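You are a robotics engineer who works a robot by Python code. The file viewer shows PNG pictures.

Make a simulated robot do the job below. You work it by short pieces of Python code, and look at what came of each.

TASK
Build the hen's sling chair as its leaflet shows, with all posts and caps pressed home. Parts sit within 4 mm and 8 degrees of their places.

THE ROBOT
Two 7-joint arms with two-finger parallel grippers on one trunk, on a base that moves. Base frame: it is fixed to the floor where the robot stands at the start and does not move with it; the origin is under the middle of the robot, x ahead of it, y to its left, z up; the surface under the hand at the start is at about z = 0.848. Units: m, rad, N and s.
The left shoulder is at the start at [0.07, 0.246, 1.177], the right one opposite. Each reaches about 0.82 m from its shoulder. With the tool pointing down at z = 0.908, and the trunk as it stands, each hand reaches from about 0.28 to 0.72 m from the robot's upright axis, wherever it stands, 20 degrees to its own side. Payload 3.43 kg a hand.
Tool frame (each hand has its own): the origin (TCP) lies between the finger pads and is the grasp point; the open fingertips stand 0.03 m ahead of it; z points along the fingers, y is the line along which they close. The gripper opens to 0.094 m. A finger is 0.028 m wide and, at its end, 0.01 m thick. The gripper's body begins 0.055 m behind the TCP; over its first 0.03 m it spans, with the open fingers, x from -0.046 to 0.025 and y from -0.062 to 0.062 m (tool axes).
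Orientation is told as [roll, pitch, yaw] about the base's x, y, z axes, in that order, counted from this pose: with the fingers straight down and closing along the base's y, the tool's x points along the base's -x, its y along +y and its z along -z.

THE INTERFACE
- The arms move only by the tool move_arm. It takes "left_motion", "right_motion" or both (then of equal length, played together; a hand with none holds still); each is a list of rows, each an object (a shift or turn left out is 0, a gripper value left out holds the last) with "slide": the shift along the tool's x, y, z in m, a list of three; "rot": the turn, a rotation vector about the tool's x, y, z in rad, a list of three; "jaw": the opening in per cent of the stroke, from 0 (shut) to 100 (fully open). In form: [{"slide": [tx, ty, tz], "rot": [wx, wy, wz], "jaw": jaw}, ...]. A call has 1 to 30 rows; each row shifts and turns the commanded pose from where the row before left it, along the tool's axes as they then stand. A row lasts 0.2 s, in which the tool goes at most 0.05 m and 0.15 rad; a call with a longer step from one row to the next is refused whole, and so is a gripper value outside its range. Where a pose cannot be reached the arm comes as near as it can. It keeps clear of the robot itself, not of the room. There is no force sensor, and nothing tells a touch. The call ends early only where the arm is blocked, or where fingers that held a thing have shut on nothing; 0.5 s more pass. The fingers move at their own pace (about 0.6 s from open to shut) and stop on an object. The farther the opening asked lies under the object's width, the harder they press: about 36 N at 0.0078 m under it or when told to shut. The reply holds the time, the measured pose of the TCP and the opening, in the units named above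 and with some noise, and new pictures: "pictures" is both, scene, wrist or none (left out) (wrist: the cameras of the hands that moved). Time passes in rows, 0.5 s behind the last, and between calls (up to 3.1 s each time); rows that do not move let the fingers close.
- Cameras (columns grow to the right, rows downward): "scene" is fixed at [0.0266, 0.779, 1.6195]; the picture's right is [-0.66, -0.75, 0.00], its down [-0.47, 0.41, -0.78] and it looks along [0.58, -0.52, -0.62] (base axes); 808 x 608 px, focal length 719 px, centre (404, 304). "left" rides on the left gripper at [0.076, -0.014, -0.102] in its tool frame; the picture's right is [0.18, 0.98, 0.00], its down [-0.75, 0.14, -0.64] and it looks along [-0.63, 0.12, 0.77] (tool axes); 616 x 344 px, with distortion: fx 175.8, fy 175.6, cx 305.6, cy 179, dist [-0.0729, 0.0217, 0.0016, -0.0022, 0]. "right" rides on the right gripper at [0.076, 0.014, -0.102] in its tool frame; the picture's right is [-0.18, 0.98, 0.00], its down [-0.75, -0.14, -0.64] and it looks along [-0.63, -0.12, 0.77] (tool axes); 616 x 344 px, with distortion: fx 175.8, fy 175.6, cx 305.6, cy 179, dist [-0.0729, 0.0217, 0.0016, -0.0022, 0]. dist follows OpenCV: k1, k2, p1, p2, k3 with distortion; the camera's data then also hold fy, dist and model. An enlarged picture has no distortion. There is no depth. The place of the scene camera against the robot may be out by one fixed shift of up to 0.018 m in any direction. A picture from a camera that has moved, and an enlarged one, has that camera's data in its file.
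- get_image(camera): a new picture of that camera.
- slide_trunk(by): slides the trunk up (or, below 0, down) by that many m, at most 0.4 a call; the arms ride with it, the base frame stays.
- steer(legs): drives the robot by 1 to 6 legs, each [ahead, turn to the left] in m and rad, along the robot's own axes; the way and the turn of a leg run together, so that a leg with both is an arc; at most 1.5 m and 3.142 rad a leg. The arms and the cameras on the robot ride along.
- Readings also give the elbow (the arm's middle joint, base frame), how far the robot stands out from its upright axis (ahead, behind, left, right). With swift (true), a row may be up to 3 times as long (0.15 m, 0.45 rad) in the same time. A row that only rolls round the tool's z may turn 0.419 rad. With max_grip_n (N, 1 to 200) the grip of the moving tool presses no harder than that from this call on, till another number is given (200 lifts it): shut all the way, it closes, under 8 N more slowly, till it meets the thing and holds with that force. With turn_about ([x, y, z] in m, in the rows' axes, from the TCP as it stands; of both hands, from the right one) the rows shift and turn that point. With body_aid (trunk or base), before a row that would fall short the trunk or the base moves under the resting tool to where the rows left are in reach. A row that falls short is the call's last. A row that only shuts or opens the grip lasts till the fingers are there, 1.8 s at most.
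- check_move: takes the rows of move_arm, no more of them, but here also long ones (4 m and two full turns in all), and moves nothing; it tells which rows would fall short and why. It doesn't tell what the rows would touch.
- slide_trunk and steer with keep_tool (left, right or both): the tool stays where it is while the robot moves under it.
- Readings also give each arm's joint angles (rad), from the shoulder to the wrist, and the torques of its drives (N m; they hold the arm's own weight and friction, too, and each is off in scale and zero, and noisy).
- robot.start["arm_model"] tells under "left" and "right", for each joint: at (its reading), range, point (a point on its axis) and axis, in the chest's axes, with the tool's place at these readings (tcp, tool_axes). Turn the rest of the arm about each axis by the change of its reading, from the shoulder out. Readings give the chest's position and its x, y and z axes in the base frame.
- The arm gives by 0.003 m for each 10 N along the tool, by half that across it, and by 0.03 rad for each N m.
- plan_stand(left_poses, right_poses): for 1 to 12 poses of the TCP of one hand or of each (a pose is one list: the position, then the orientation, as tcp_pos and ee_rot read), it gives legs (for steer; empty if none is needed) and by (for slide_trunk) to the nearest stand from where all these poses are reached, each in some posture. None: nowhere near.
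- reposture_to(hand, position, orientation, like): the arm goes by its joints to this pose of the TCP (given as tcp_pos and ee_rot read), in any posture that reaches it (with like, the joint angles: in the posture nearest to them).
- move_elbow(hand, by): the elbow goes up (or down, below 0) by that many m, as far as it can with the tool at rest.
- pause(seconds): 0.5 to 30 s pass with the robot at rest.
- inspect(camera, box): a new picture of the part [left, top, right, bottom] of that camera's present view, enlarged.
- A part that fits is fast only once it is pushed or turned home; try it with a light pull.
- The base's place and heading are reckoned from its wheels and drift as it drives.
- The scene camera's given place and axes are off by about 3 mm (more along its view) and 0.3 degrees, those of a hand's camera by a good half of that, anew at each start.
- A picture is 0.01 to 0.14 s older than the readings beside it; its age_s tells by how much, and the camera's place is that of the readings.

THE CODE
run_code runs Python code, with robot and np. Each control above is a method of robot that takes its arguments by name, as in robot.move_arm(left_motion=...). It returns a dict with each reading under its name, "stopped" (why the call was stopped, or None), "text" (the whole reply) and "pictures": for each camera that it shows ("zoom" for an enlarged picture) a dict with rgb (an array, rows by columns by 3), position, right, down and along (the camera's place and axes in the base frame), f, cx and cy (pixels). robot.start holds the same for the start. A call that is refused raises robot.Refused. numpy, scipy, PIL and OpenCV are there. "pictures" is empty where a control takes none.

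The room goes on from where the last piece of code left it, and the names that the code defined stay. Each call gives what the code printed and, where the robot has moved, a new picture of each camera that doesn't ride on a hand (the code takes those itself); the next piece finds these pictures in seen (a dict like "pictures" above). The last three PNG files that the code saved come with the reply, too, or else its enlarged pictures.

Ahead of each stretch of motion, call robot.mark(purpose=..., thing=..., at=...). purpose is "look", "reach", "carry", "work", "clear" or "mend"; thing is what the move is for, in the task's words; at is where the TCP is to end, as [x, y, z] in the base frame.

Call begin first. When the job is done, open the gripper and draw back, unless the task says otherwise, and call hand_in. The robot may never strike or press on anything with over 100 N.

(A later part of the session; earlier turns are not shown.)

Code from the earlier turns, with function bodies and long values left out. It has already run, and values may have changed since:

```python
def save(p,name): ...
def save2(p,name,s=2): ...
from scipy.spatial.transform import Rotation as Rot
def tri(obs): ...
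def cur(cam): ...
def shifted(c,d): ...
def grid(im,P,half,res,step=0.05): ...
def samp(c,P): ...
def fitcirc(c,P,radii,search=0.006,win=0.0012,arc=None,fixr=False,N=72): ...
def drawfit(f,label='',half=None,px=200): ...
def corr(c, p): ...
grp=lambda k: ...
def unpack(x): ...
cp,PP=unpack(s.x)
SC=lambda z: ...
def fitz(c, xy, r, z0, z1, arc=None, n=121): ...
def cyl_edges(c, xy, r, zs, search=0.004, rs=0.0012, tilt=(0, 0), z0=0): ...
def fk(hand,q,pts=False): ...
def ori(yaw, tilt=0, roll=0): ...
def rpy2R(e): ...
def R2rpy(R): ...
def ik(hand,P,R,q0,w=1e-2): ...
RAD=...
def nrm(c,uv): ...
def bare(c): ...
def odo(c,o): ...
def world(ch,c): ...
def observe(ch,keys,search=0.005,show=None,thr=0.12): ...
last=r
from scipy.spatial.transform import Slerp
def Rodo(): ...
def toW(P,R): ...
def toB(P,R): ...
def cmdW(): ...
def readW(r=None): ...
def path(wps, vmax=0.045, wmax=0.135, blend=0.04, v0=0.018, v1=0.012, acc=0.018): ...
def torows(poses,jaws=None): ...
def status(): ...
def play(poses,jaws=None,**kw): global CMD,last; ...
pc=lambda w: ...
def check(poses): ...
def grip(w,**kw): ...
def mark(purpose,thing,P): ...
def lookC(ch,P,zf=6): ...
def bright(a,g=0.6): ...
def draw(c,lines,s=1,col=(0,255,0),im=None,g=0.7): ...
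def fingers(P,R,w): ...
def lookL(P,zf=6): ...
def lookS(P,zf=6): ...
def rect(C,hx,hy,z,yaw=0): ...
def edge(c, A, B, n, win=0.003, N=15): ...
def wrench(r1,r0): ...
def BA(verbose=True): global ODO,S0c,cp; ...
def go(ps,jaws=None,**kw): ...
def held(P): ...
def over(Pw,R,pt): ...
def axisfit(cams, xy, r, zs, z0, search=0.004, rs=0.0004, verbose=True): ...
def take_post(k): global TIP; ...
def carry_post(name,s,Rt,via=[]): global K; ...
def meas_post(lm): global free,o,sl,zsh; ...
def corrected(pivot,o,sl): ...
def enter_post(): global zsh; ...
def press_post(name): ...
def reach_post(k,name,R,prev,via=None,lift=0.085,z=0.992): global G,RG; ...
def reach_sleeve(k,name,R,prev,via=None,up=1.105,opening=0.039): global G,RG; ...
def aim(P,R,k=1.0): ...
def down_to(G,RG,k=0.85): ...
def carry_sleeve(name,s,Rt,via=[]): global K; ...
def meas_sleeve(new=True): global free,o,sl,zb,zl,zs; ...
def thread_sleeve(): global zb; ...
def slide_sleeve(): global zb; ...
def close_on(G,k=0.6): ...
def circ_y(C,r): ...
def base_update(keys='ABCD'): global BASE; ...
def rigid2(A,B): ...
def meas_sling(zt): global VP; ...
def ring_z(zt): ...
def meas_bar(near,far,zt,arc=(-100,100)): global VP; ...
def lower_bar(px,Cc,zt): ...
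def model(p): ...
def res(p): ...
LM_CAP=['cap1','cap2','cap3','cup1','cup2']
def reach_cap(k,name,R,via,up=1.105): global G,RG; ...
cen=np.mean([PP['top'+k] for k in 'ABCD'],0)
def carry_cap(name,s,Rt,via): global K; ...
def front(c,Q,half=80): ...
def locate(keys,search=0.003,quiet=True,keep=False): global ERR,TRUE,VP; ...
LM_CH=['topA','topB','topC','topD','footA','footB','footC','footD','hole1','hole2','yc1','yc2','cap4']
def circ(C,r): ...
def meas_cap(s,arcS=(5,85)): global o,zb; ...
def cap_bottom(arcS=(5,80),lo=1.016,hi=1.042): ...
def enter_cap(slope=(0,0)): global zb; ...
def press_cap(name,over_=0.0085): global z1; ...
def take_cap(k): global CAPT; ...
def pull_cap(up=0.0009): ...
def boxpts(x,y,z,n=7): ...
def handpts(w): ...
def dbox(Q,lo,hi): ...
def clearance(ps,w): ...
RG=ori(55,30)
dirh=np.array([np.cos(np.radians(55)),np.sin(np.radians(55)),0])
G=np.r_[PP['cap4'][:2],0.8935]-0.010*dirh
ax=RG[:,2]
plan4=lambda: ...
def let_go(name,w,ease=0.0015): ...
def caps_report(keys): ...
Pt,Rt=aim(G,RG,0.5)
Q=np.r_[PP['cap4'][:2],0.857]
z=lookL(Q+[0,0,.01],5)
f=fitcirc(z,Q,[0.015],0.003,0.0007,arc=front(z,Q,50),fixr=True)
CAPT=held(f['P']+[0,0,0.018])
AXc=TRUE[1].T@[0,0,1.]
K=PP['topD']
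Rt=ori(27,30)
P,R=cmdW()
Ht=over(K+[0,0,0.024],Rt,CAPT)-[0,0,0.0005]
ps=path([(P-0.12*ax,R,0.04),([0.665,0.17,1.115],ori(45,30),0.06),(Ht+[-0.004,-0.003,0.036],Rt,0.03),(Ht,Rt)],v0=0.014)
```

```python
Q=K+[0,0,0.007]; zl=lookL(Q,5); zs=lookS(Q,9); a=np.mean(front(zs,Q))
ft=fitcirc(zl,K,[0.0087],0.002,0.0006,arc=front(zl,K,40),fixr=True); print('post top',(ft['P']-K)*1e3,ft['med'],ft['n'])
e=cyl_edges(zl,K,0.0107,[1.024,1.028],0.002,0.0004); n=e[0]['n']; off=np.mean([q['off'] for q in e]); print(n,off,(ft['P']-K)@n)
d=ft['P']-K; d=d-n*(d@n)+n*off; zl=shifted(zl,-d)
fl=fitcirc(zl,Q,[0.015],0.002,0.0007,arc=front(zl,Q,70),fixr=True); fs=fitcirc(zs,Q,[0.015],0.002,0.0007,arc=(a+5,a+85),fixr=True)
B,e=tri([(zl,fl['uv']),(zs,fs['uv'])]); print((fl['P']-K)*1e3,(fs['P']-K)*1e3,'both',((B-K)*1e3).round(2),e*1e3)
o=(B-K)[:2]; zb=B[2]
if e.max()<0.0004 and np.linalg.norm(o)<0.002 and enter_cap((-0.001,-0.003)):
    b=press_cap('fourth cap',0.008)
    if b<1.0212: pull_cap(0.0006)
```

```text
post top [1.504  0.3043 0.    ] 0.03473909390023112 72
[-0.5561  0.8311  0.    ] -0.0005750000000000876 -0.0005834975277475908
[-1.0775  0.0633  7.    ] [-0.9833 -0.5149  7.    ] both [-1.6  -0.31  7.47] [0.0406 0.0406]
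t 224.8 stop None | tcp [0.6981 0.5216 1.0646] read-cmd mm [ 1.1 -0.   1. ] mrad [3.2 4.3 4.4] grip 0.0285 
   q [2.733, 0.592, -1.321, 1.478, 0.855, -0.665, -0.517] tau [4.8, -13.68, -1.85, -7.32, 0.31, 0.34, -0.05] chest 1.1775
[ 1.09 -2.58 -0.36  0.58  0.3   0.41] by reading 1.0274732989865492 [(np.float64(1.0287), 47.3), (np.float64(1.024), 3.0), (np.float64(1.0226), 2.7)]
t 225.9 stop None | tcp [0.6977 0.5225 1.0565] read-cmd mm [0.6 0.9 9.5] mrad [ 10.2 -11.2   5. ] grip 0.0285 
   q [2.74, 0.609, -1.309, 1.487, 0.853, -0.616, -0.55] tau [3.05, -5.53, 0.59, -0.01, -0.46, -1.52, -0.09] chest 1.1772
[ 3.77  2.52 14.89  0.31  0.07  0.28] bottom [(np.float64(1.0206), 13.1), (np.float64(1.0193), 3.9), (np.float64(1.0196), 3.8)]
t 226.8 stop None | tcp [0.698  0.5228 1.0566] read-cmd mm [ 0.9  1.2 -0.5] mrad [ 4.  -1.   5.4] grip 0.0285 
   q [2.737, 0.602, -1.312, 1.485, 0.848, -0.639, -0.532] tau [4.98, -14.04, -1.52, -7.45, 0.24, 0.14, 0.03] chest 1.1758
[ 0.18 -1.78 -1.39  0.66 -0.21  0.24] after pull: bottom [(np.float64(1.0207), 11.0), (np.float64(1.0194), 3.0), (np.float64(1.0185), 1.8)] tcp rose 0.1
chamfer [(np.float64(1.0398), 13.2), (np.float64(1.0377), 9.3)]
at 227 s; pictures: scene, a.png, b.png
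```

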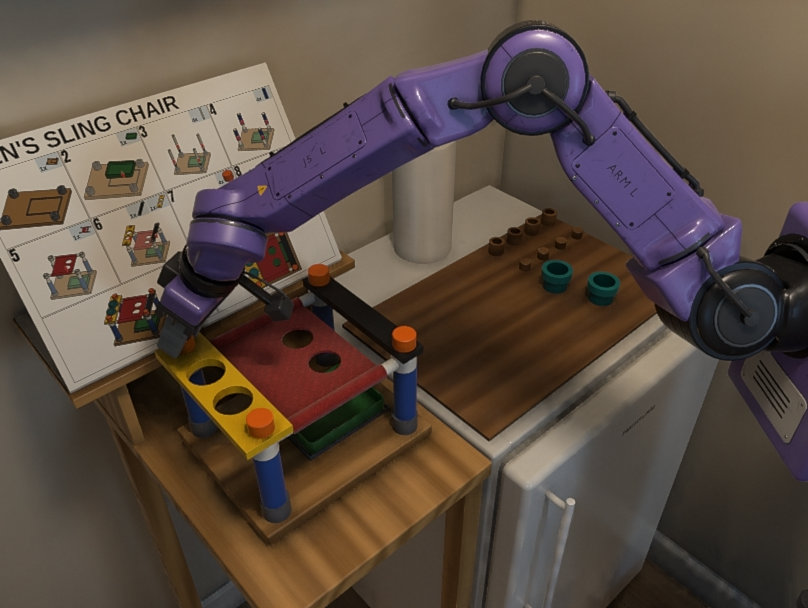

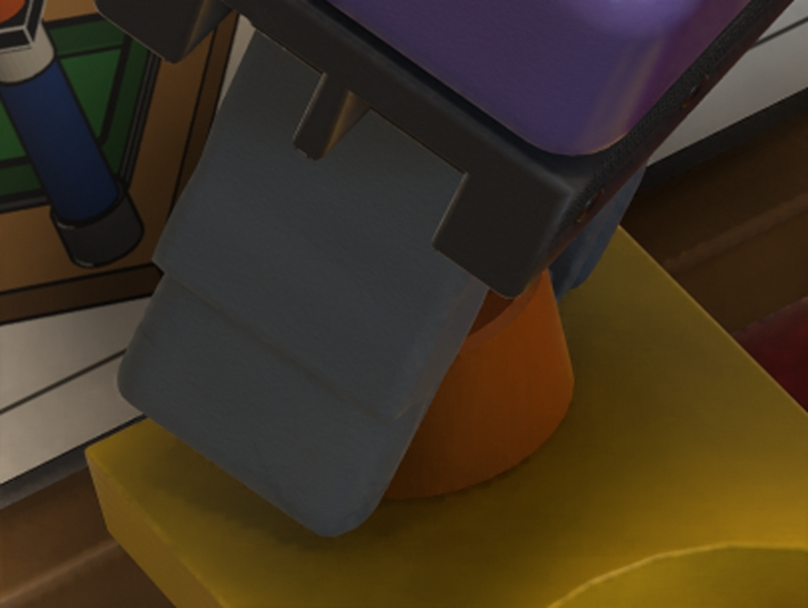

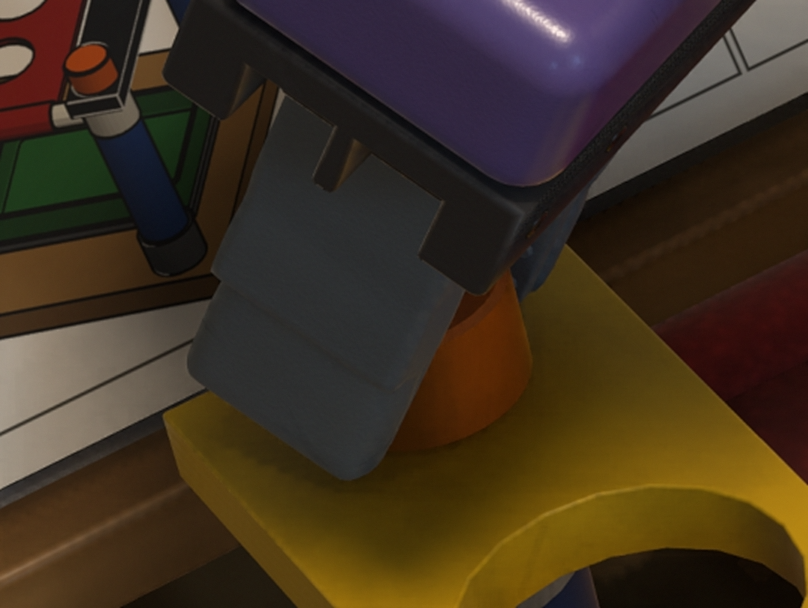

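```python
let_go('fourth cap',0.044)
K=PP['topA']; RG=ori(20); G=np.r_[K[:2],1.056]
mark('mend','second cap',G)
P,Rc=cmdW()
ps=path([(P+[-0.012,-0.006,0.05],Rc,0.025),(G+[0.004,0,0.055],RG,0.03),(G+[0,0,0.022],RG)])
go(ps)
base_update(); caps_report('BC')
locate(LM_CH,quiet=False)
print('off',((G+[0,0,.022]-TRUE[0])*1e3).round(1))
Q=np.r_[K[:2],1.0386]; zl=lookL(Q,5); zs=lookS(Q,9); a=np.mean(front(zs,Q))
fl=fitcirc(zl,Q,[0.015],0.0008,0.0006,arc=front(zl,Q,70),fixr=True); fs=fitcirc(zs,Q,[0.015],0.0008,0.0006,arc=(a-70,a+85),fixr=True)
B,e=tri([(zl,fl['uv']),(zs,fs['uv'])]); print((fl['P']-K)*1e3,(fs['P']-K)*1e3,'both',((B-K)*1e3).round(2),B[2],e*1e3)
save(draw(zl,[],2),'a.png'); save(zs,'b.png')
```

```text
t 227.4 stop None | tcp [0.6973 0.522  1.0567] read-cmd mm [0.3 0.4 1.1] mrad [ 4.1  2.5 -4.6] grip 0.0444 
   q [2.744, 0.606, -1.312, 1.485, 0.846, -0.639, -0.543] tau [5.48, -14.04, -2.23, -6.6, 0.16, 0.32, -0.02] chest 1.176
t 229.7 stop None | tcp [0.5259 0.5285 1.079 ] read-cmd mm [ 0.6 -0.8  1. ] mrad [2.4 5.1 2.1] grip 0.0444 
   q [2.697, 0.527, -1.63, 1.578, 0.895, -1.323, -0.525] tau [2.49, -12.05, -3.55, -6.39, -0.02, 0.14, -0.05] chest 1.1759
  A [-0.02 -0.02] 0.044 71 
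  B [-0.02 -0.  ] 0.045 72 
  C [-0.02 -0.07] 0.065 71 
  D [-0.14  0.01] 0.049 66 
base [ 0.49  0.4  -7.49] res 0.8
B bottom [(np.float64(1.0206), 57.0), (np.float64(1.0169), 5.3)] chamfer [(np.float64(1.0377), 37.7)] side [0.0, 0.03]
C bottom [(np.float64(1.0206), 47.6), (np.float64(1.0222), 1.8)] chamfer [(np.float64(1.0377), 34.0)] side [0.03, 0.03]
  footA [0.04 1.23] [18.] 0.031 71 
  footB [0.06 1.19] [18.] 0.035 53 
  footC [-0.08  1.18] [18.] 0.067 64 
  footD [ 0.93 -1.58] [18.] 0.155 20 REJ
  hole1 [0.02 0.94] [20.82] 0.069 67 
  hole2 [0.29 0.74] [21.2] 0.116 61 REJ
located by ['footA', 'footB', 'footC', 'hole1'] res 0.4 true [0.5259 0.5276 1.0788] true-cmd mm [ 0.6 -1.6  0.8] mrad [1.  5.2 2.1]
off [-0.6  1.6 -0.8]
[-0.1572  0.1436  4.2   ] [-0.0538 -0.1184  4.2   ] both [-0.34  0.03  4.56] 1.0389622711684738 [0.0186 0.0186]
at 230 s; pictures: scene, a.png, b.png
```

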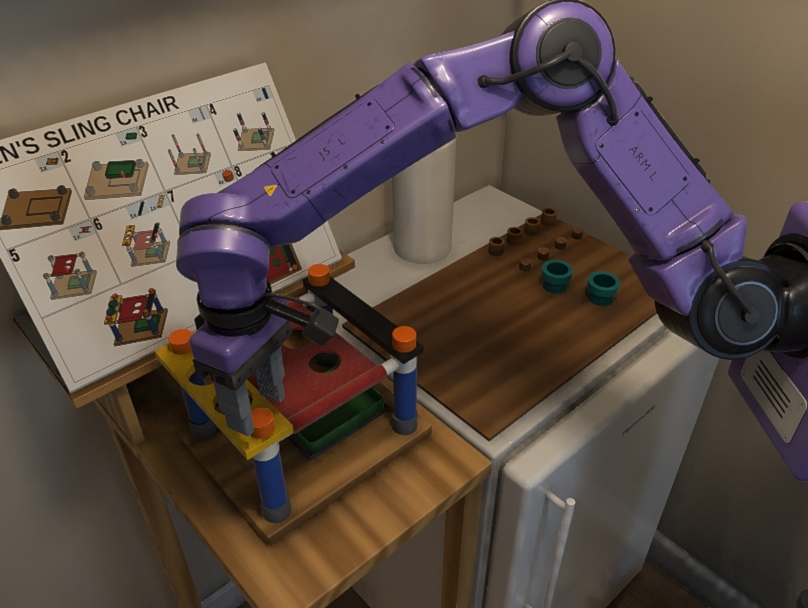

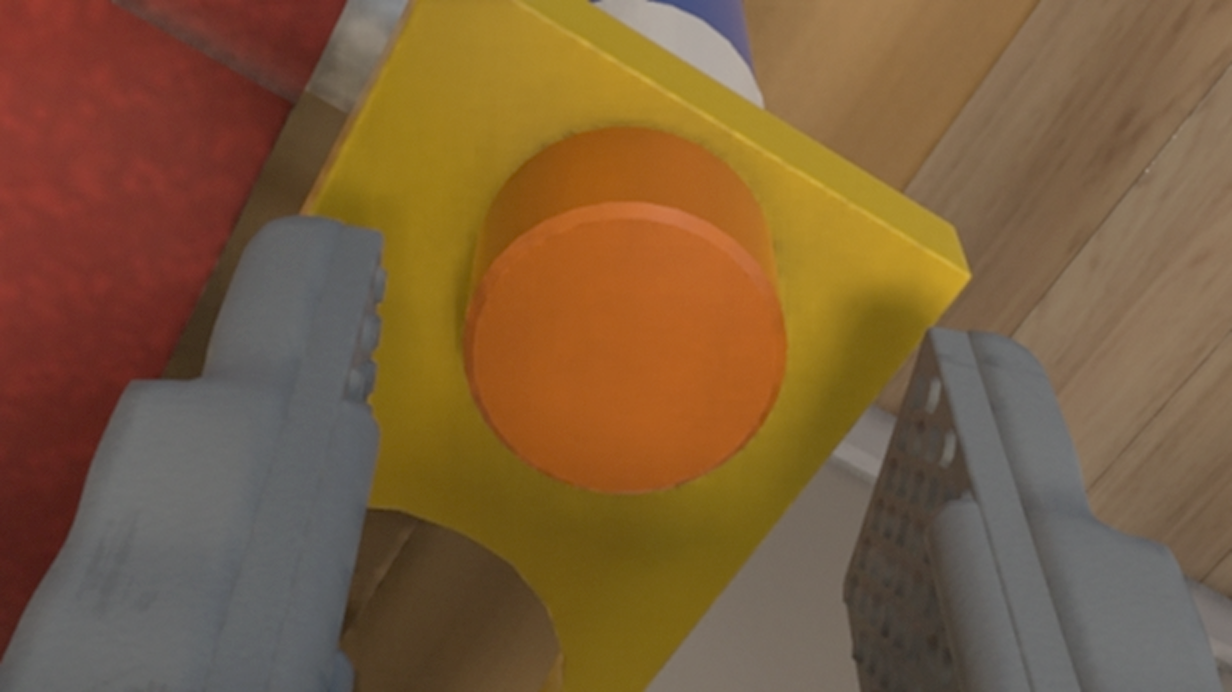

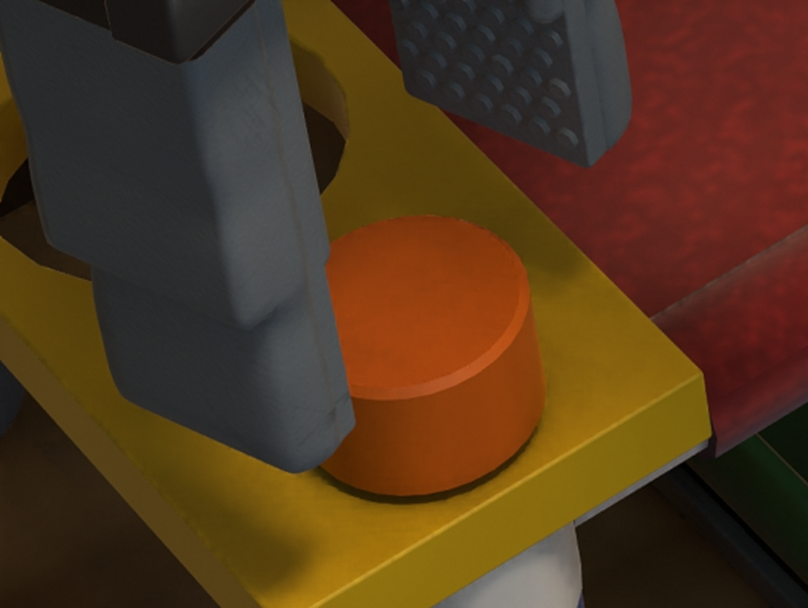

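```python
free=last
Pt,Rt=aim(G-0.0006*RG[:,1],RG,0.6); Pt[2]=G[2]-ERR[0][2]; P,R=cmdW()
ps=[(np.r_[Pt[:2],P[2]+(Pt[2]-P[2])*t],Rt) for t in (0.3,0.75,1)]
play(ps+[ps[-1]],{3:0}); z0=readW()[0][2]
print(wrench(last,free),cap_bottom(hi=1.032)[:3])
locate(LM_CH); CAPT=held(np.r_[K[:2],1.0398]); AXc=TRUE[1].T@[0,0,1.]; print(CAPT)
P,R=cmdW(); play([(P+[0,0,0.002],R)])
print(wrench(last,free),cap_bottom(hi=1.032)[:3],'rose',readW()[0][2]-z0); base_update()
```

```text
t 231.3 stop None | tcp [0.5266 0.5295 1.0547] read-cmd mm [ 1.3 -0.2 -0.5] mrad [3.8 3.2 0.4] grip 0.0278 
   q [2.69, 0.557, -1.606, 1.6, 0.89, -1.255, -0.56] tau [2.21, -12.51, -3.94, -6.59, -0.12, 0.02, 0.01] chest 1.1759
[ 0.31  0.03 -1.6   0.06 -0.13 -0.06] [(np.float64(1.022), 29.4), (np.float64(1.0217), 20.1), (np.float64(1.0205), 18.1)]
located by ['footA', 'footC', 'hole1'] res 0.7 true [0.5261 0.5309 1.0558] true-cmd mm [0.8 1.2 0.6] mrad [ 5.  -0.4  0.7]
[ 0.0014 -0.0014  0.016 ]
t 232.0 stop None | tcp [0.5252 0.5306 1.0586] read-cmd mm [-0.1  0.9  1.4] mrad [3.1 5.1 0.4] grip 0.0278 
   q [2.69, 0.553, -1.607, 1.595, 0.888, -1.264, -0.555] tau [3.1, -13.24, -3.9, -6.5, 0.0, -0.07, 0.02] chest 1.1759
[ 1.26  1.94 -2.95 -0.07  0.15 -0.07] [(np.float64(1.0247), 25.4), (np.float64(1.0162), 12.7), (np.float64(1.0216), 8.8)] rose 0.0039000000000000146
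  A [0.04 0.01] 0.035 71 
  B [0.02 0.02] 0.036 72 
  C [ 0.03 -0.07] 0.053 71 
  D [-0.06  0.03] 0.053 66 
base [ 0.5   0.4  -7.45] res 0.7
at 232 s; pictures: scene, b.png
```

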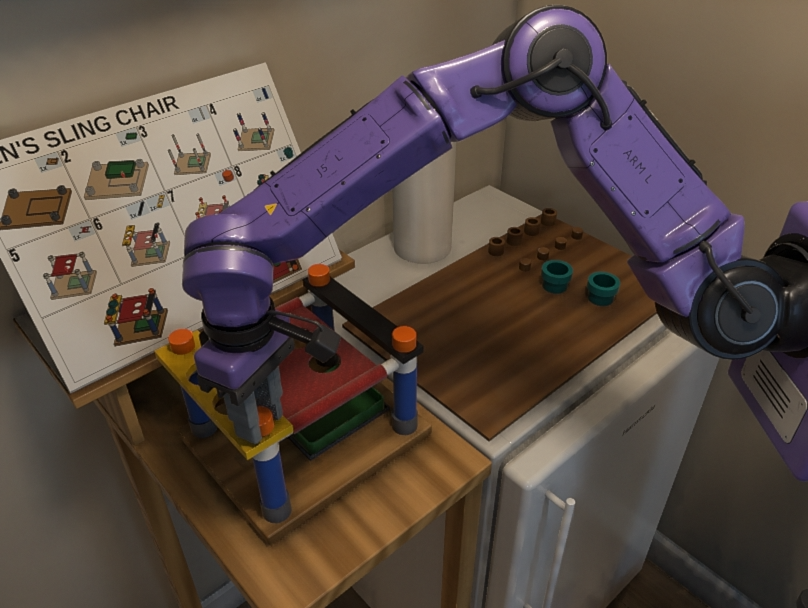

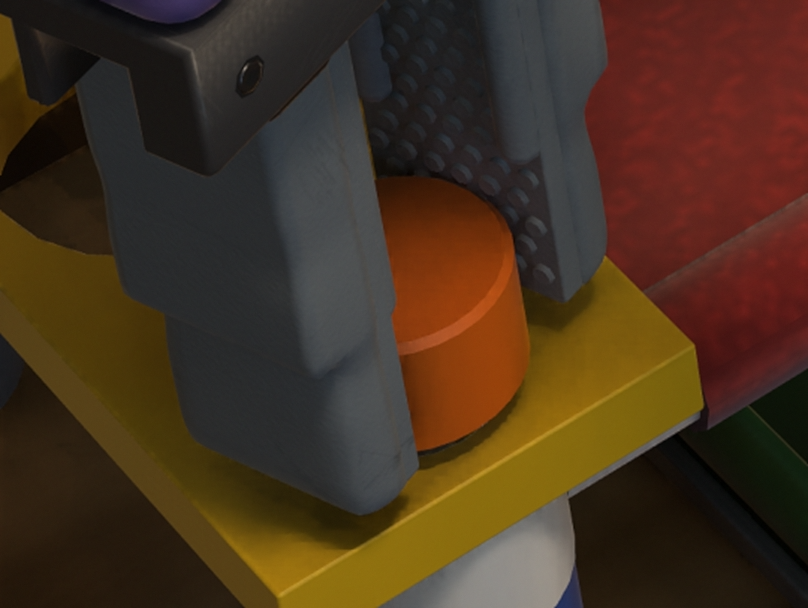

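```python
P,R=cmdW(); play([(P+[0,0,d],R) for d in (0.004,0.010,0.0145)])
print(wrench(last,free)); free=last
meas_cap('A'); save(bright(lookS(K,14)['rgb']),'c.png')
```

```text
t 233.1 stop None | tcp [0.527  0.5294 1.072 ] read-cmd mm [ 1.7 -0.3  0.3] mrad [3.1 5.1 2.4] grip 0.0278 
   q [2.702, 0.536, -1.621, 1.581, 0.885, -1.3, -0.531] tau [3.19, -13.32, -4.08, -6.51, -0.01, -0.03, 0.04] chest 1.1759
[ 1.66  1.92 -3.09 -0.1   0.22 -0.09]
  footA [-1.61  0.39] [18.] 0.035 71 
  footB [-1.74 -0.03] [18.] 0.041 50 
  footC [-1.5  -0.09] [18.] 0.058 70 
  footD [ 1.56 -3.18] [18.] 0.158 25 REJ
  hole1 [-1.3  -0.28] [20.89] 0.062 69 
  hole2 [-0.76 -0.34] [21.29] 0.102 67 REJ
located by ['footA', 'footB', 'footC', 'hole1'] res 0.3 true [0.5286 0.5294 1.0712] true-cmd mm [ 3.3 -0.3 -0.5] mrad [1.9 4.5 2.8]
bottom by hand [ 2.33 -1.67  2.81] axis [0.0049 0.0031 1.    ]
   [1.11 1.82 2.81] 0.023 70
   [1.54 1.07 2.81] 0.021 72
bottom by both [0.59 1.51 3.89] [0.01 0.01]
at 233 s; pictures: scene, a.png, b.png, c.png
```

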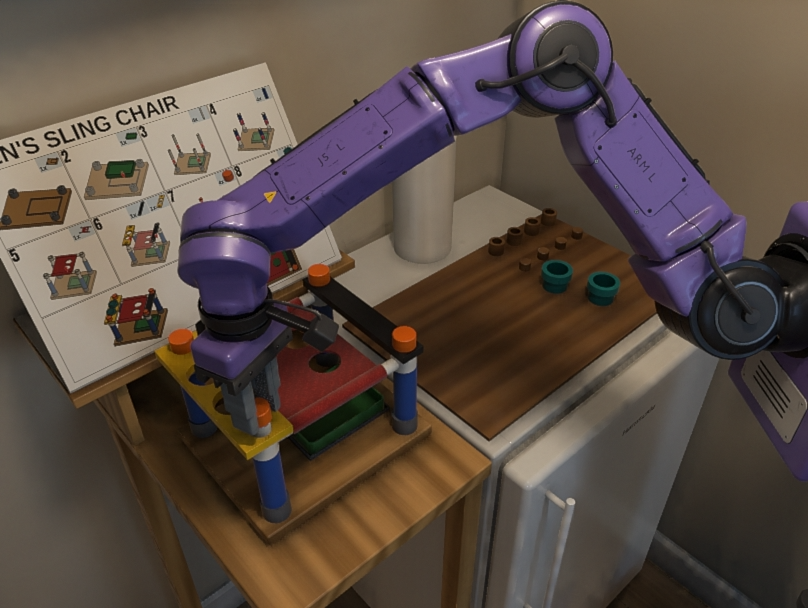

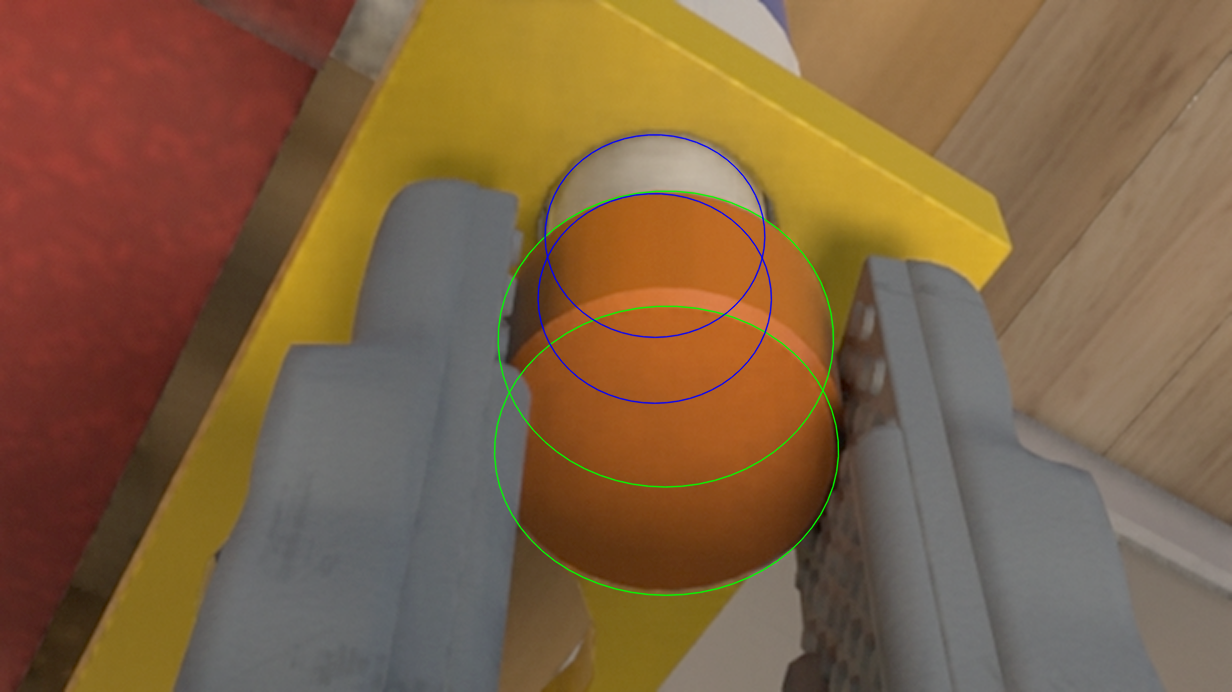

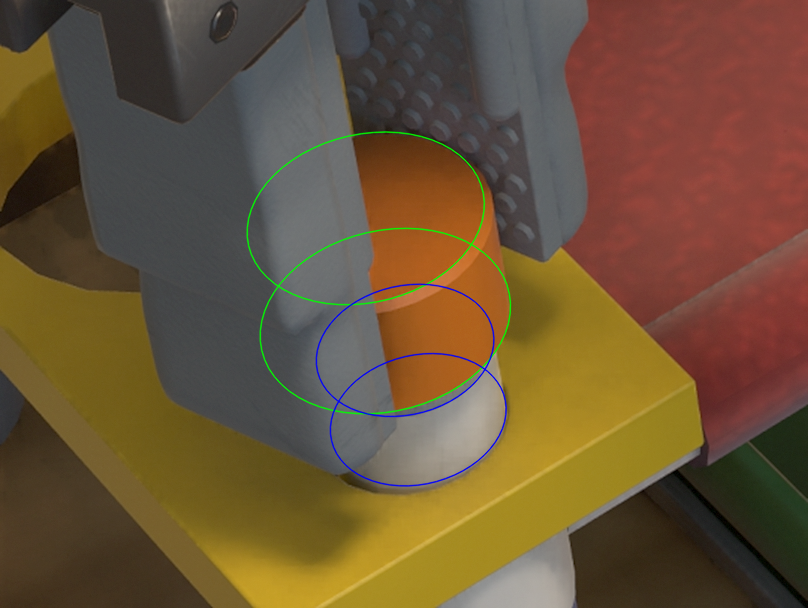

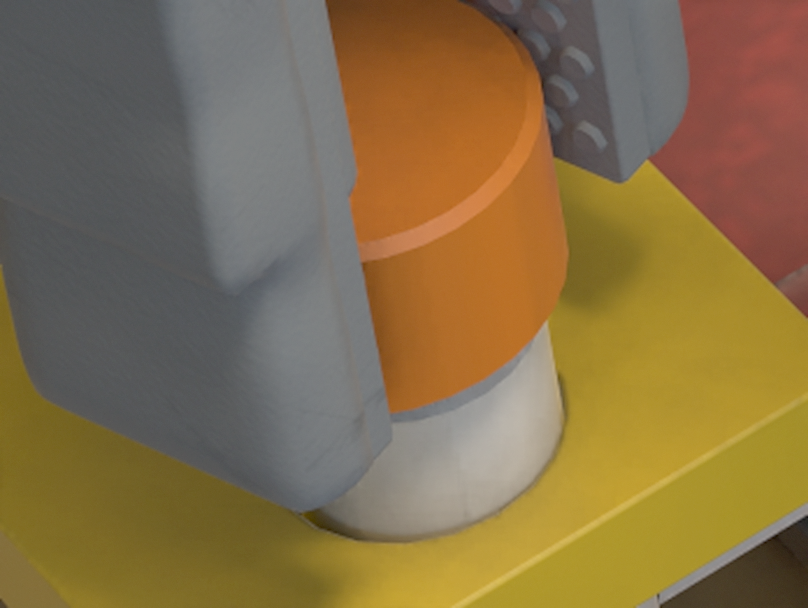

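```python
t=fitz(lookS(K,12),K,0.0107,1.028,1.0333,arc=(10,50),n=54); print('post chamfer',t[:2])
assert abs(t[0][0]-1.0322)<0.0004
if enter_cap():
    b=press_cap('second cap',0.0085)
    if b<1.0212: pull_cap(0.0004)
```

```text
post chamfer [(np.float64(1.0322), 23.7), (np.float64(1.0303), 4.2)]
t 234.3 stop None | tcp [0.5248 0.5292 1.0614] read-cmd mm [0.  0.8 0.1] mrad [3.8 3.2 2.4] grip 0.0278 
   q [2.683, 0.546, -1.614, 1.595, 0.904, -1.278, -0.555] tau [2.41, -12.38, -3.61, -5.82, -0.01, 0.13, -0.05] chest 1.1758
[ 0.32  0.64  3.07 -0.35  0.16  0.09] by reading 1.0276919053042224 [(np.float64(1.0293), 45.8), (np.float64(1.0249), 10.8), (np.float64(1.024), 6.0)]
t 235.5 stop None | tcp [0.5252 0.527  1.0533] read-cmd mm [ 0.5 -1.4 10.6] mrad [10.2  0.2 -3.6] grip 0.0282 
   q [2.677, 0.564, -1.6, 1.597, 0.899, -1.243, -0.572] tau [2.85, -3.99, 0.01, -0.2, -0.11, -0.47, 0.03] chest 1.1778
[ 0.4   1.79 21.61  0.06 -0.16  0.01] bottom [(np.float64(1.0198), 32.3), (np.float64(1.0207), 18.9), (np.float64(1.0161), 13.3)]
t 236.3 stop None | tcp [0.5252 0.5272 1.0533] read-cmd mm [ 0.5 -1.2 -0.4] mrad [ 6.9  3.3 -1.6] grip 0.0282 
   q [2.683, 0.555, -1.606, 1.606, 0.895, -1.248, -0.571] tau [3.35, -14.02, -4.1, -6.63, 0.12, 0.24, -0.04] chest 1.1758
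[ 0.78  1.43 -0.31 -0.49  0.42  0.08] after pull: bottom [(np.float64(1.0198), 30.7), (np.float64(1.0206), 24.7), (np.float64(1.0161), 14.0)] tcp rose 0.0
chamfer [(np.float64(1.0377), 22.5), (np.float64(1.04), 18.5)]
at 236 s; pictures: scene, a.png, b.png
```

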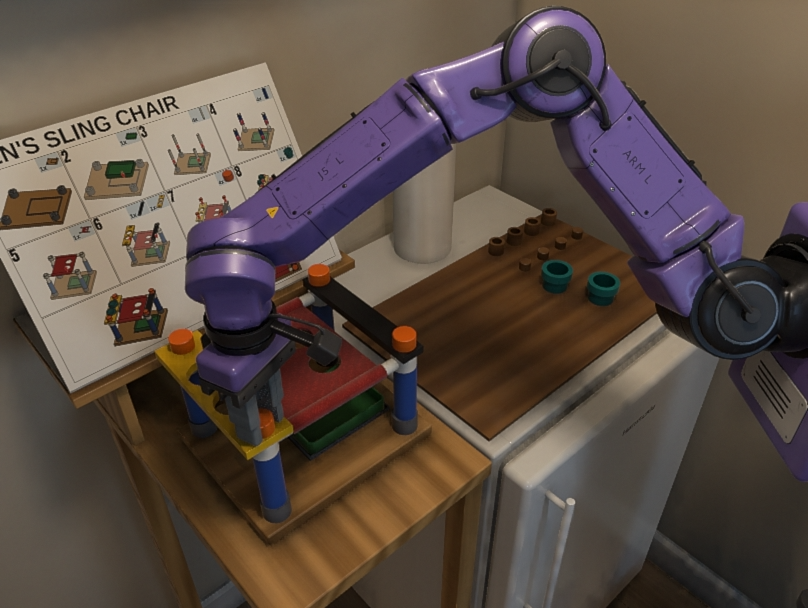

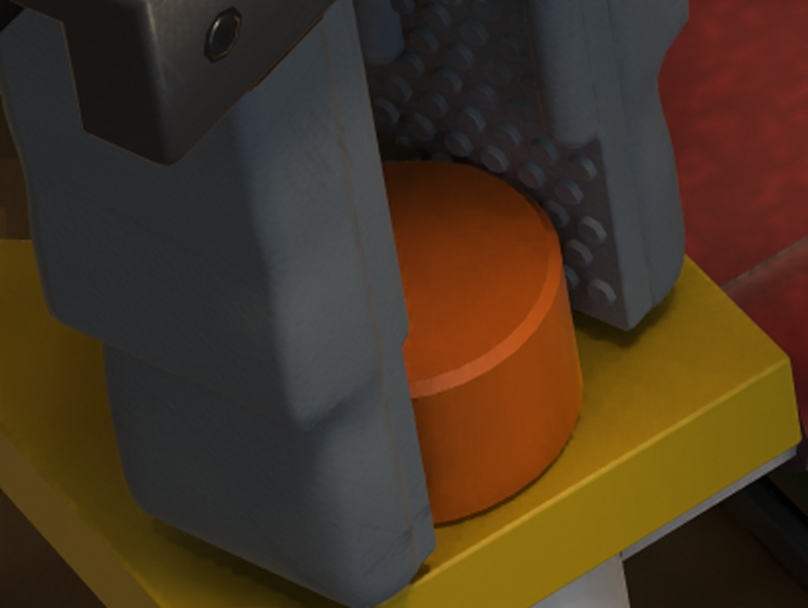

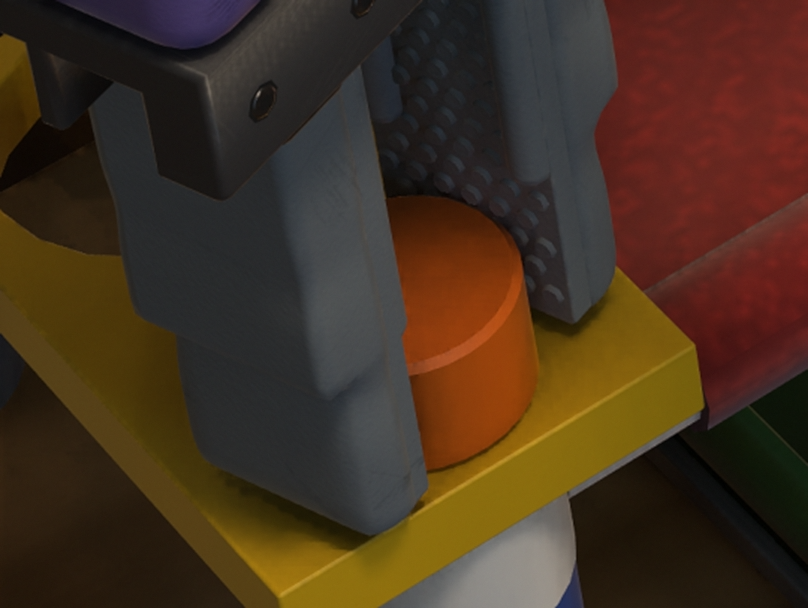

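```python
let_go('second cap',0.044,0.002)
t=fitz(lookS(K,9),K,0.015,1.033,1.0393,arc=(5,70),n=64); print('chamfer',t[:2])
assert abs(t[0][0]-1.0377)<0.00035
def reach_cup(k,name,R,via,up=1.11):
    global G,RG
    P,Rc=cmdW(); RG=R; G=np.r_[PP[k][:2],0.9138]
    mark('reach',name,G)
    ps=path([(np.r_[P[:2],up],Rc,0.03)]+via+[(G+[0.0,0.008,0.075],R,0.035),(G+[0.0005,0.0005,0.025],R)])
    go(ps,{4:pc(0.07)})
    locate(LM_CAP)
    print('off',(TRUE[1].T@(G+[0,0,.025]-TRUE[0])*1e3).round(1))
reach_cup('cup2','first cup',ori(0),[([0.585,0.21,1.105],ori(10),0.07)])
base_update(); caps_report('ABCD')
for k in ('yc1','yc2','hole1','hole2'):
    Q=PP[k]; f=fitcirc(lookS(Q,7),Q,RAD[k[:-1]],0.002,0.0008); print(k,((f['P']-Q)*1e3).round(2),f['r'],round(f['med'],3),f['n']); PP[k]=f['P']
save2(cur('left'),'a.png'); save(lookS(cen-[0,0,.04],2.6),'c.png')
```

```text
t 237.0 stop None | tcp [0.5274 0.5286 1.0528] read-cmd mm [2.7 0.2 1.1] mrad [ 7.3  2.4 -4.6] grip 0.0441 
   q [2.681, 0.557, -1.602, 1.604, 0.894, -1.244, -0.571] tau [3.11, -12.06, -3.91, -6.06, 0.01, 0.06, 0.02] chest 1.176
chamfer [(np.float64(1.0375), 23.6), (np.float64(1.0384), 1.6)]
t 241.3 stop None | tcp [ 0.5971 -0.0994  0.9375] read-cmd mm [ 1.5  0.3 -1.3] mrad [5.  1.  3.2] grip 0.07 
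   q [2.393, -0.192, -0.159, 1.738, 0.6, -0.826, 0.56] tau [14.79, 1.49, -1.72, -5.23, -0.01, 0.11, -0.06] chest 1.1773
located by ['cup1', 'cup2'] res 0.3 true [ 0.5974 -0.1001  0.9373] true-cmd mm [ 1.8 -0.3 -1.5] mrad [4.7 1.  3.8]
off [ 2.3 -0.2 -1.5]
  A [-0.04 -0.05] 0.041 72 
  B [ 0.   -0.03] 0.028 70 
  C [ 0.03 -0.1 ] 0.042 71 
  D [-0.11  0.01] 0.049 67 
base [ 0.47  0.36 -7.2 ] res 0.9
A bottom [(np.float64(1.0197), 46.0), (np.float64(1.0206), 25.3)] chamfer [(np.float64(1.0375), 34.3)] side [0.2, 0.18]
B bottom [(np.float64(1.0206), 55.0), (np.float64(1.0169), 4.7)] chamfer [(np.float64(1.0377), 37.3)] side [0.0, 0.03]
C bottom [(np.float64(1.0206), 54.8), (np.float64(1.0225), 1.8)] chamfer [(np.float64(1.0377), 32.4)] side [0.03, -0.02]
D bottom [(np.float64(1.0197), 42.6), (np.float64(1.0206), 27.1)] chamfer [(np.float64(1.0375), 31.1)] side [0.18, -0.07]
yc1 [ 0.3 -0.1  0. ] [0.023] 0.07 71
yc2 [ 0.27 -0.04  0.  ] [0.023] 0.079 72
hole1 [ 0.12 -0.12  0.  ] [0.0209] 0.087 68
hole2 [ 0.05 -0.16  0.  ] [0.0211] 0.114 69
at 241 s; pictures: scene, a.png, c.png
```

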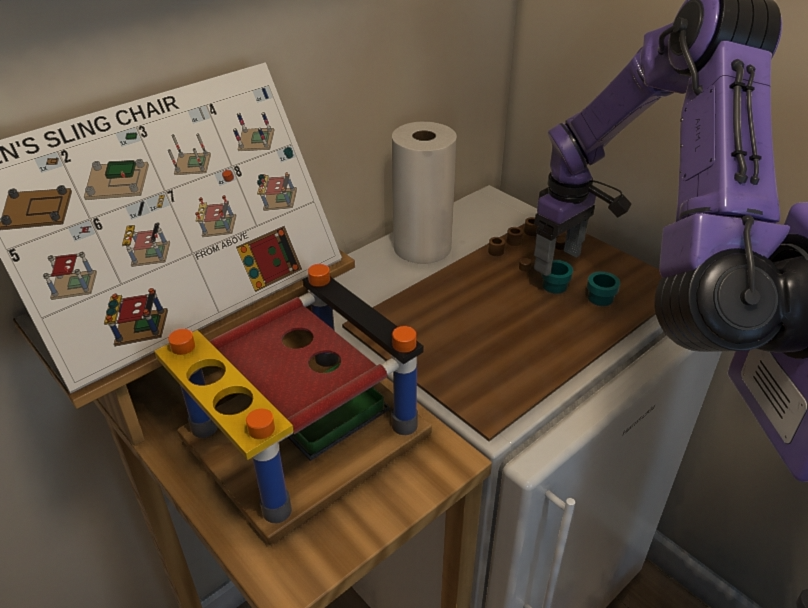

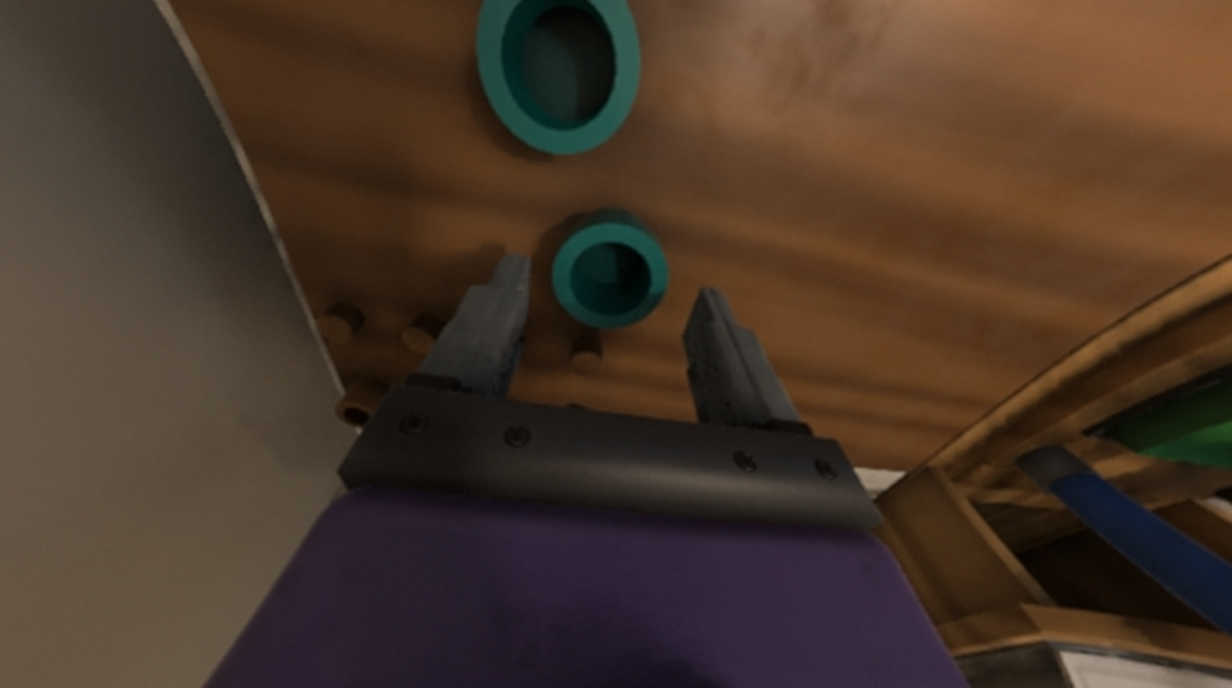

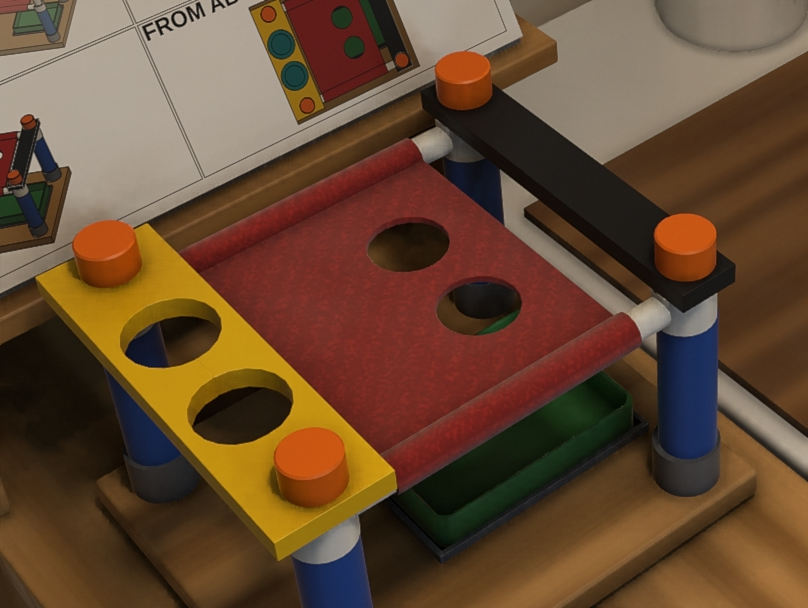

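```python
print(G, cmdW(), ERR, PP['cup2'], PP['cup1'], PP['yc1'], PP['yc2'])
c=cur('left'); s=lookS(np.array([0.56,-0.1,0.9]),4)
from PIL import Image
Image.fromarray(c['rgb']).resize((1232,688)).save('a.png'); Image.fromarray(s['rgb']).save('b.png')
```

```text
[ 0.5951 -0.1003  0.9138] (array([ 0.5956, -0.0998,  0.9388]), array([[-1., -0.,  0.],
       [ 0.,  1.,  0.],
       [ 0.,  0., -1.]])) (array([ 0.0018, -0.0003, -0.0015]), array([0.0047, 0.001 , 0.0038])) [ 0.5951 -0.1003  0.8949] [ 0.5204 -0.1312  0.8949] [0.5848 0.5293 1.0197] [0.6468 0.5286 1.0197]
at 241 s; pictures: a.png, b.png
```

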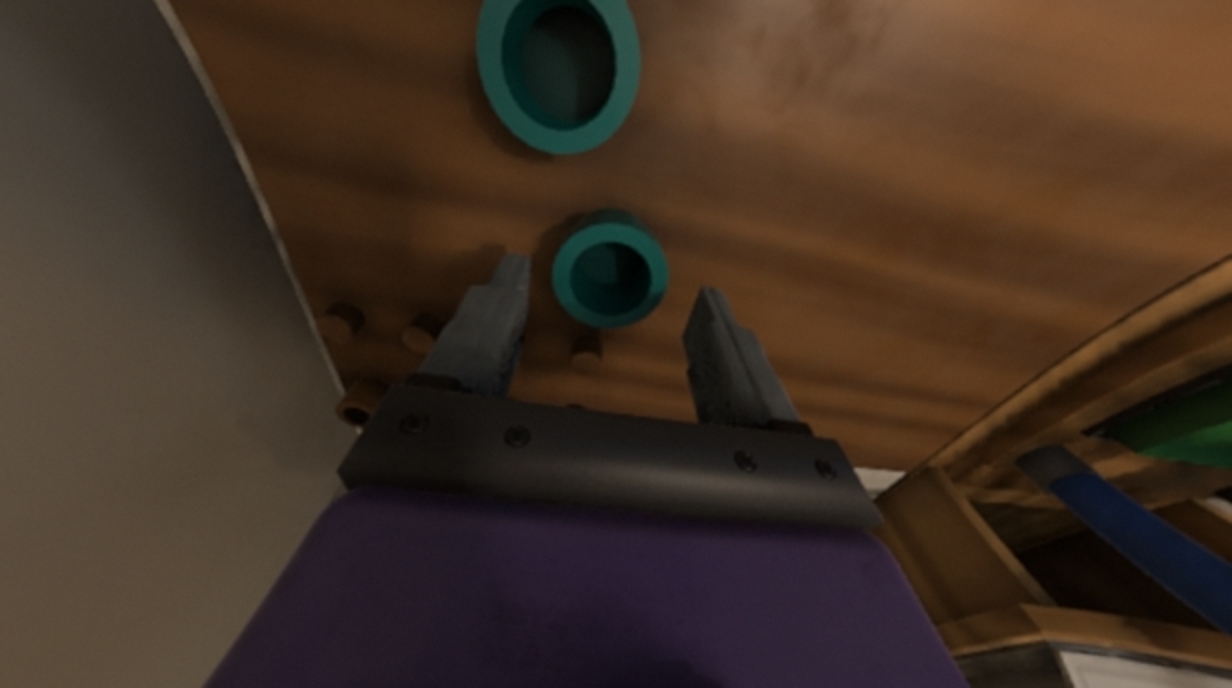

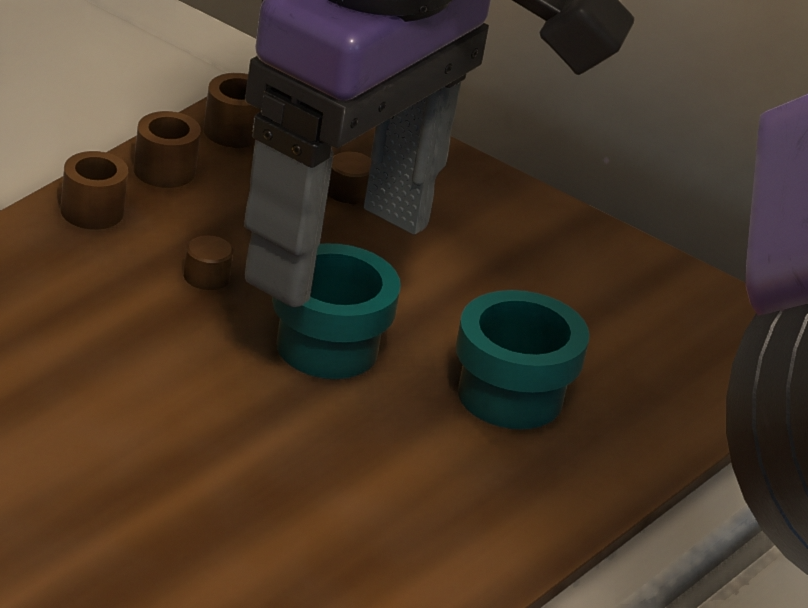

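```python
def take_cup(k):
    global HC
    Pt,Rt=aim(G,RG,0.6); Pt=np.array(Pt); Pt[2]=G[2]-ERR[0][2]; P,R=cmdW()
    ps=[(np.r_[Pt[:2],P[2]+(Pt[2]-P[2])*t],Rt) for t in (0.3,0.75,1)]
    play(ps+[ps[-1]],{3:0})
take_cup('cup2')
c=cur('left'); s=lookS(np.array([0.58,-0.1,0.9]),6)
save2(c,'a.png'); save2(s,'b.png',1)
```

```text
t 243.2 stop None | tcp [ 0.5962 -0.1003  0.914 ] read-cmd mm [ 2.1 -0.2 -1.3] mrad [6.8 4.6 0.4] grip 0.0516 
   q [2.337, -0.185, -0.152, 1.731, 0.592, -0.764, 0.534] tau [14.76, 1.33, -1.84, -5.36, 0.07, 0.04, 0.05] chest 1.1773
at 243 s; pictures: scene, a.png, b.png
```

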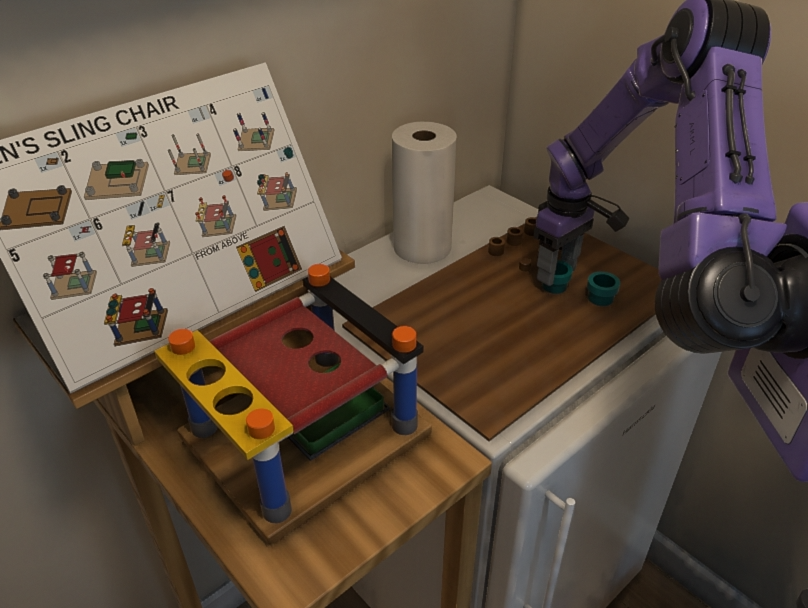

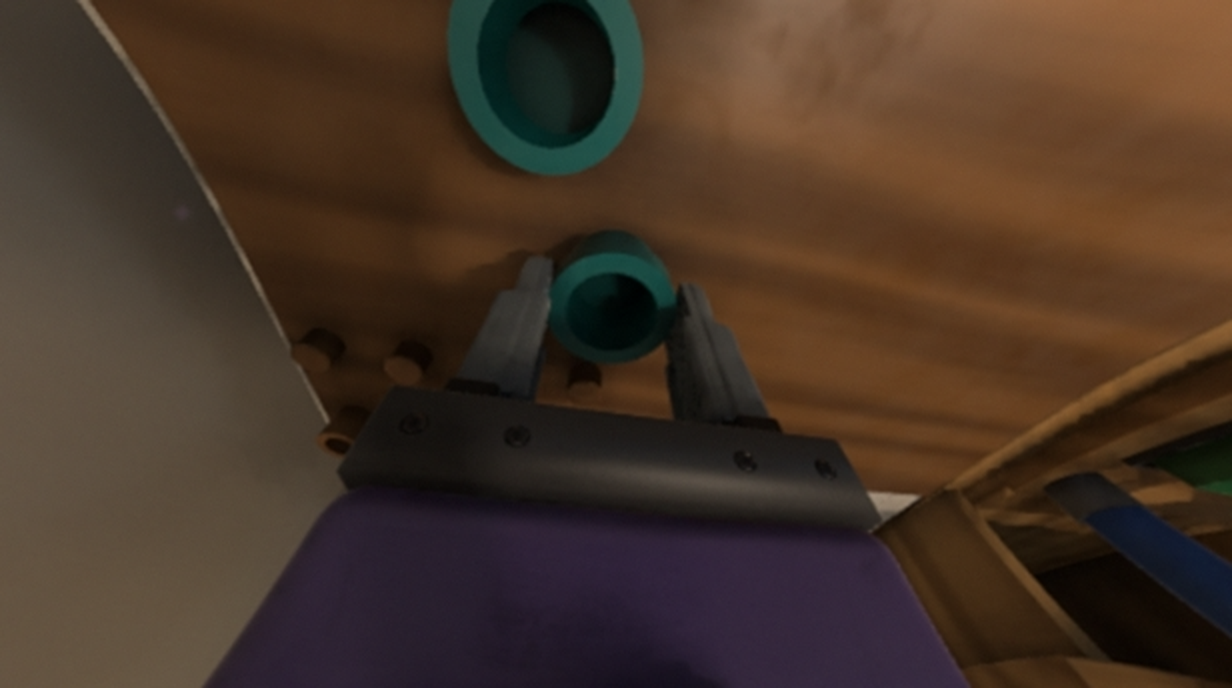

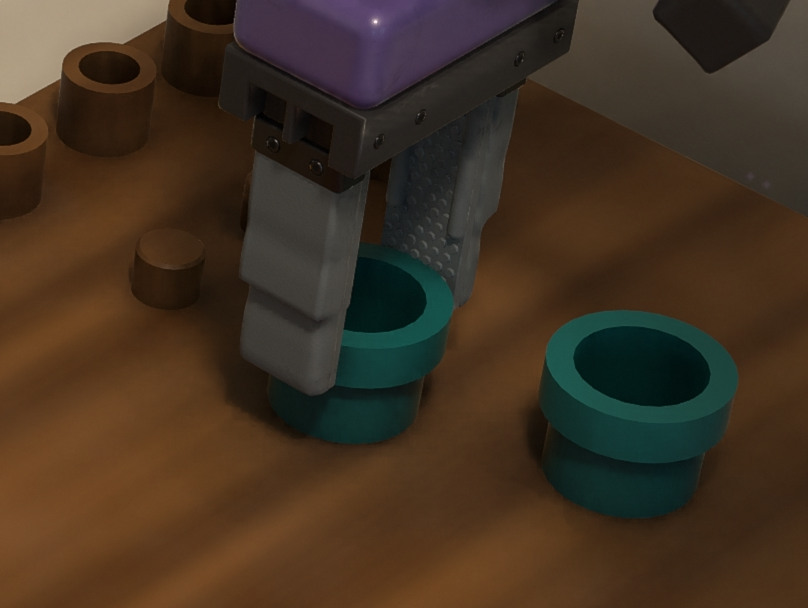

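```python
locate(['cup1'])
z=lookL(PP['cup2'],3.5); f=fitcirc(z,PP['cup2'],RAD['cup'],0.003,0.0008)
print(f['P'],f['r'],f['med'],f['n'])
HT=held(f['P']); HB=held(f['P']-[0,0,0.038]); print('top in tool',HT,'bottom',HB)
Image.fromarray(draw(z,[circ(f['P'],0.0266),circ(f['P'],0.0188),circ(f['P']-[0,0,.038],0.0215)],2)).save('a.png')
R=ori(0); P,Rc=cmdW()
H=over(PP['yc2']+[0,0,0.008],R,HB); print(H)
ps=path([(P+[0,0.005,0.05],R,0.03),(np.array([0.61,0.22,1.135]),R,0.06),(np.r_[H[:2],1.135],R,0.02),(H,R)])
print(len(ps)); print(robot.check_move(left_motion=torows(ps)[0])['text'])
for p,_ in ps: print(p.round(3))
print({k:PP[k].round(4) for k in PP if k.startswith('sock')})
zz=robot.inspect(camera='scene',box=[200,135,335,300])['pictures']['zoom']; save2(zz,'b.png',1)
```

```text
located by ['cup1'] res 0.0 true [ 0.5965 -0.1006  0.9141] true-cmd mm [ 2.5 -0.5 -1.2] mrad [6.7 4.5 0.4]
[ 0.5951 -0.0994  0.8949] [0.0264 0.0187] 0.058676939164493264 137
top in tool [0.0014 0.0012 0.0191] bottom [0.0013 0.001  0.0571]
[0.6481 0.5276 1.0848]
19
every row is in reach
[ 0.594 -0.098  0.933]
[ 0.595 -0.086  0.966]
[ 0.596 -0.049  0.99 ]
[ 0.598 -0.009  1.012]
[0.6   0.03  1.033]
[0.602 0.07  1.054]
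[0.604 0.109 1.075]
[0.606 0.149 1.097]
[0.609 0.189 1.117]
[0.612 0.232 1.13 ]
[0.617 0.276 1.135]
[0.622 0.321 1.135]
[0.628 0.365 1.135]
[0.634 0.41  1.135]
[0.639 0.454 1.135]
[0.645 0.499 1.135]
[0.648 0.527 1.121]
[0.648 0.528 1.097]
[0.648 0.528 1.085]
{'sockA': array([0.5253, 0.5292, 0.8957]), 'sockB': array([0.5233, 0.3189, 0.8957]), 'sockC': array([0.7035, 0.3171, 0.8957]), 'sockD': array([0.7055, 0.5273, 0.8957])}
at 243 s; pictures: scene, a.png, b.png
```

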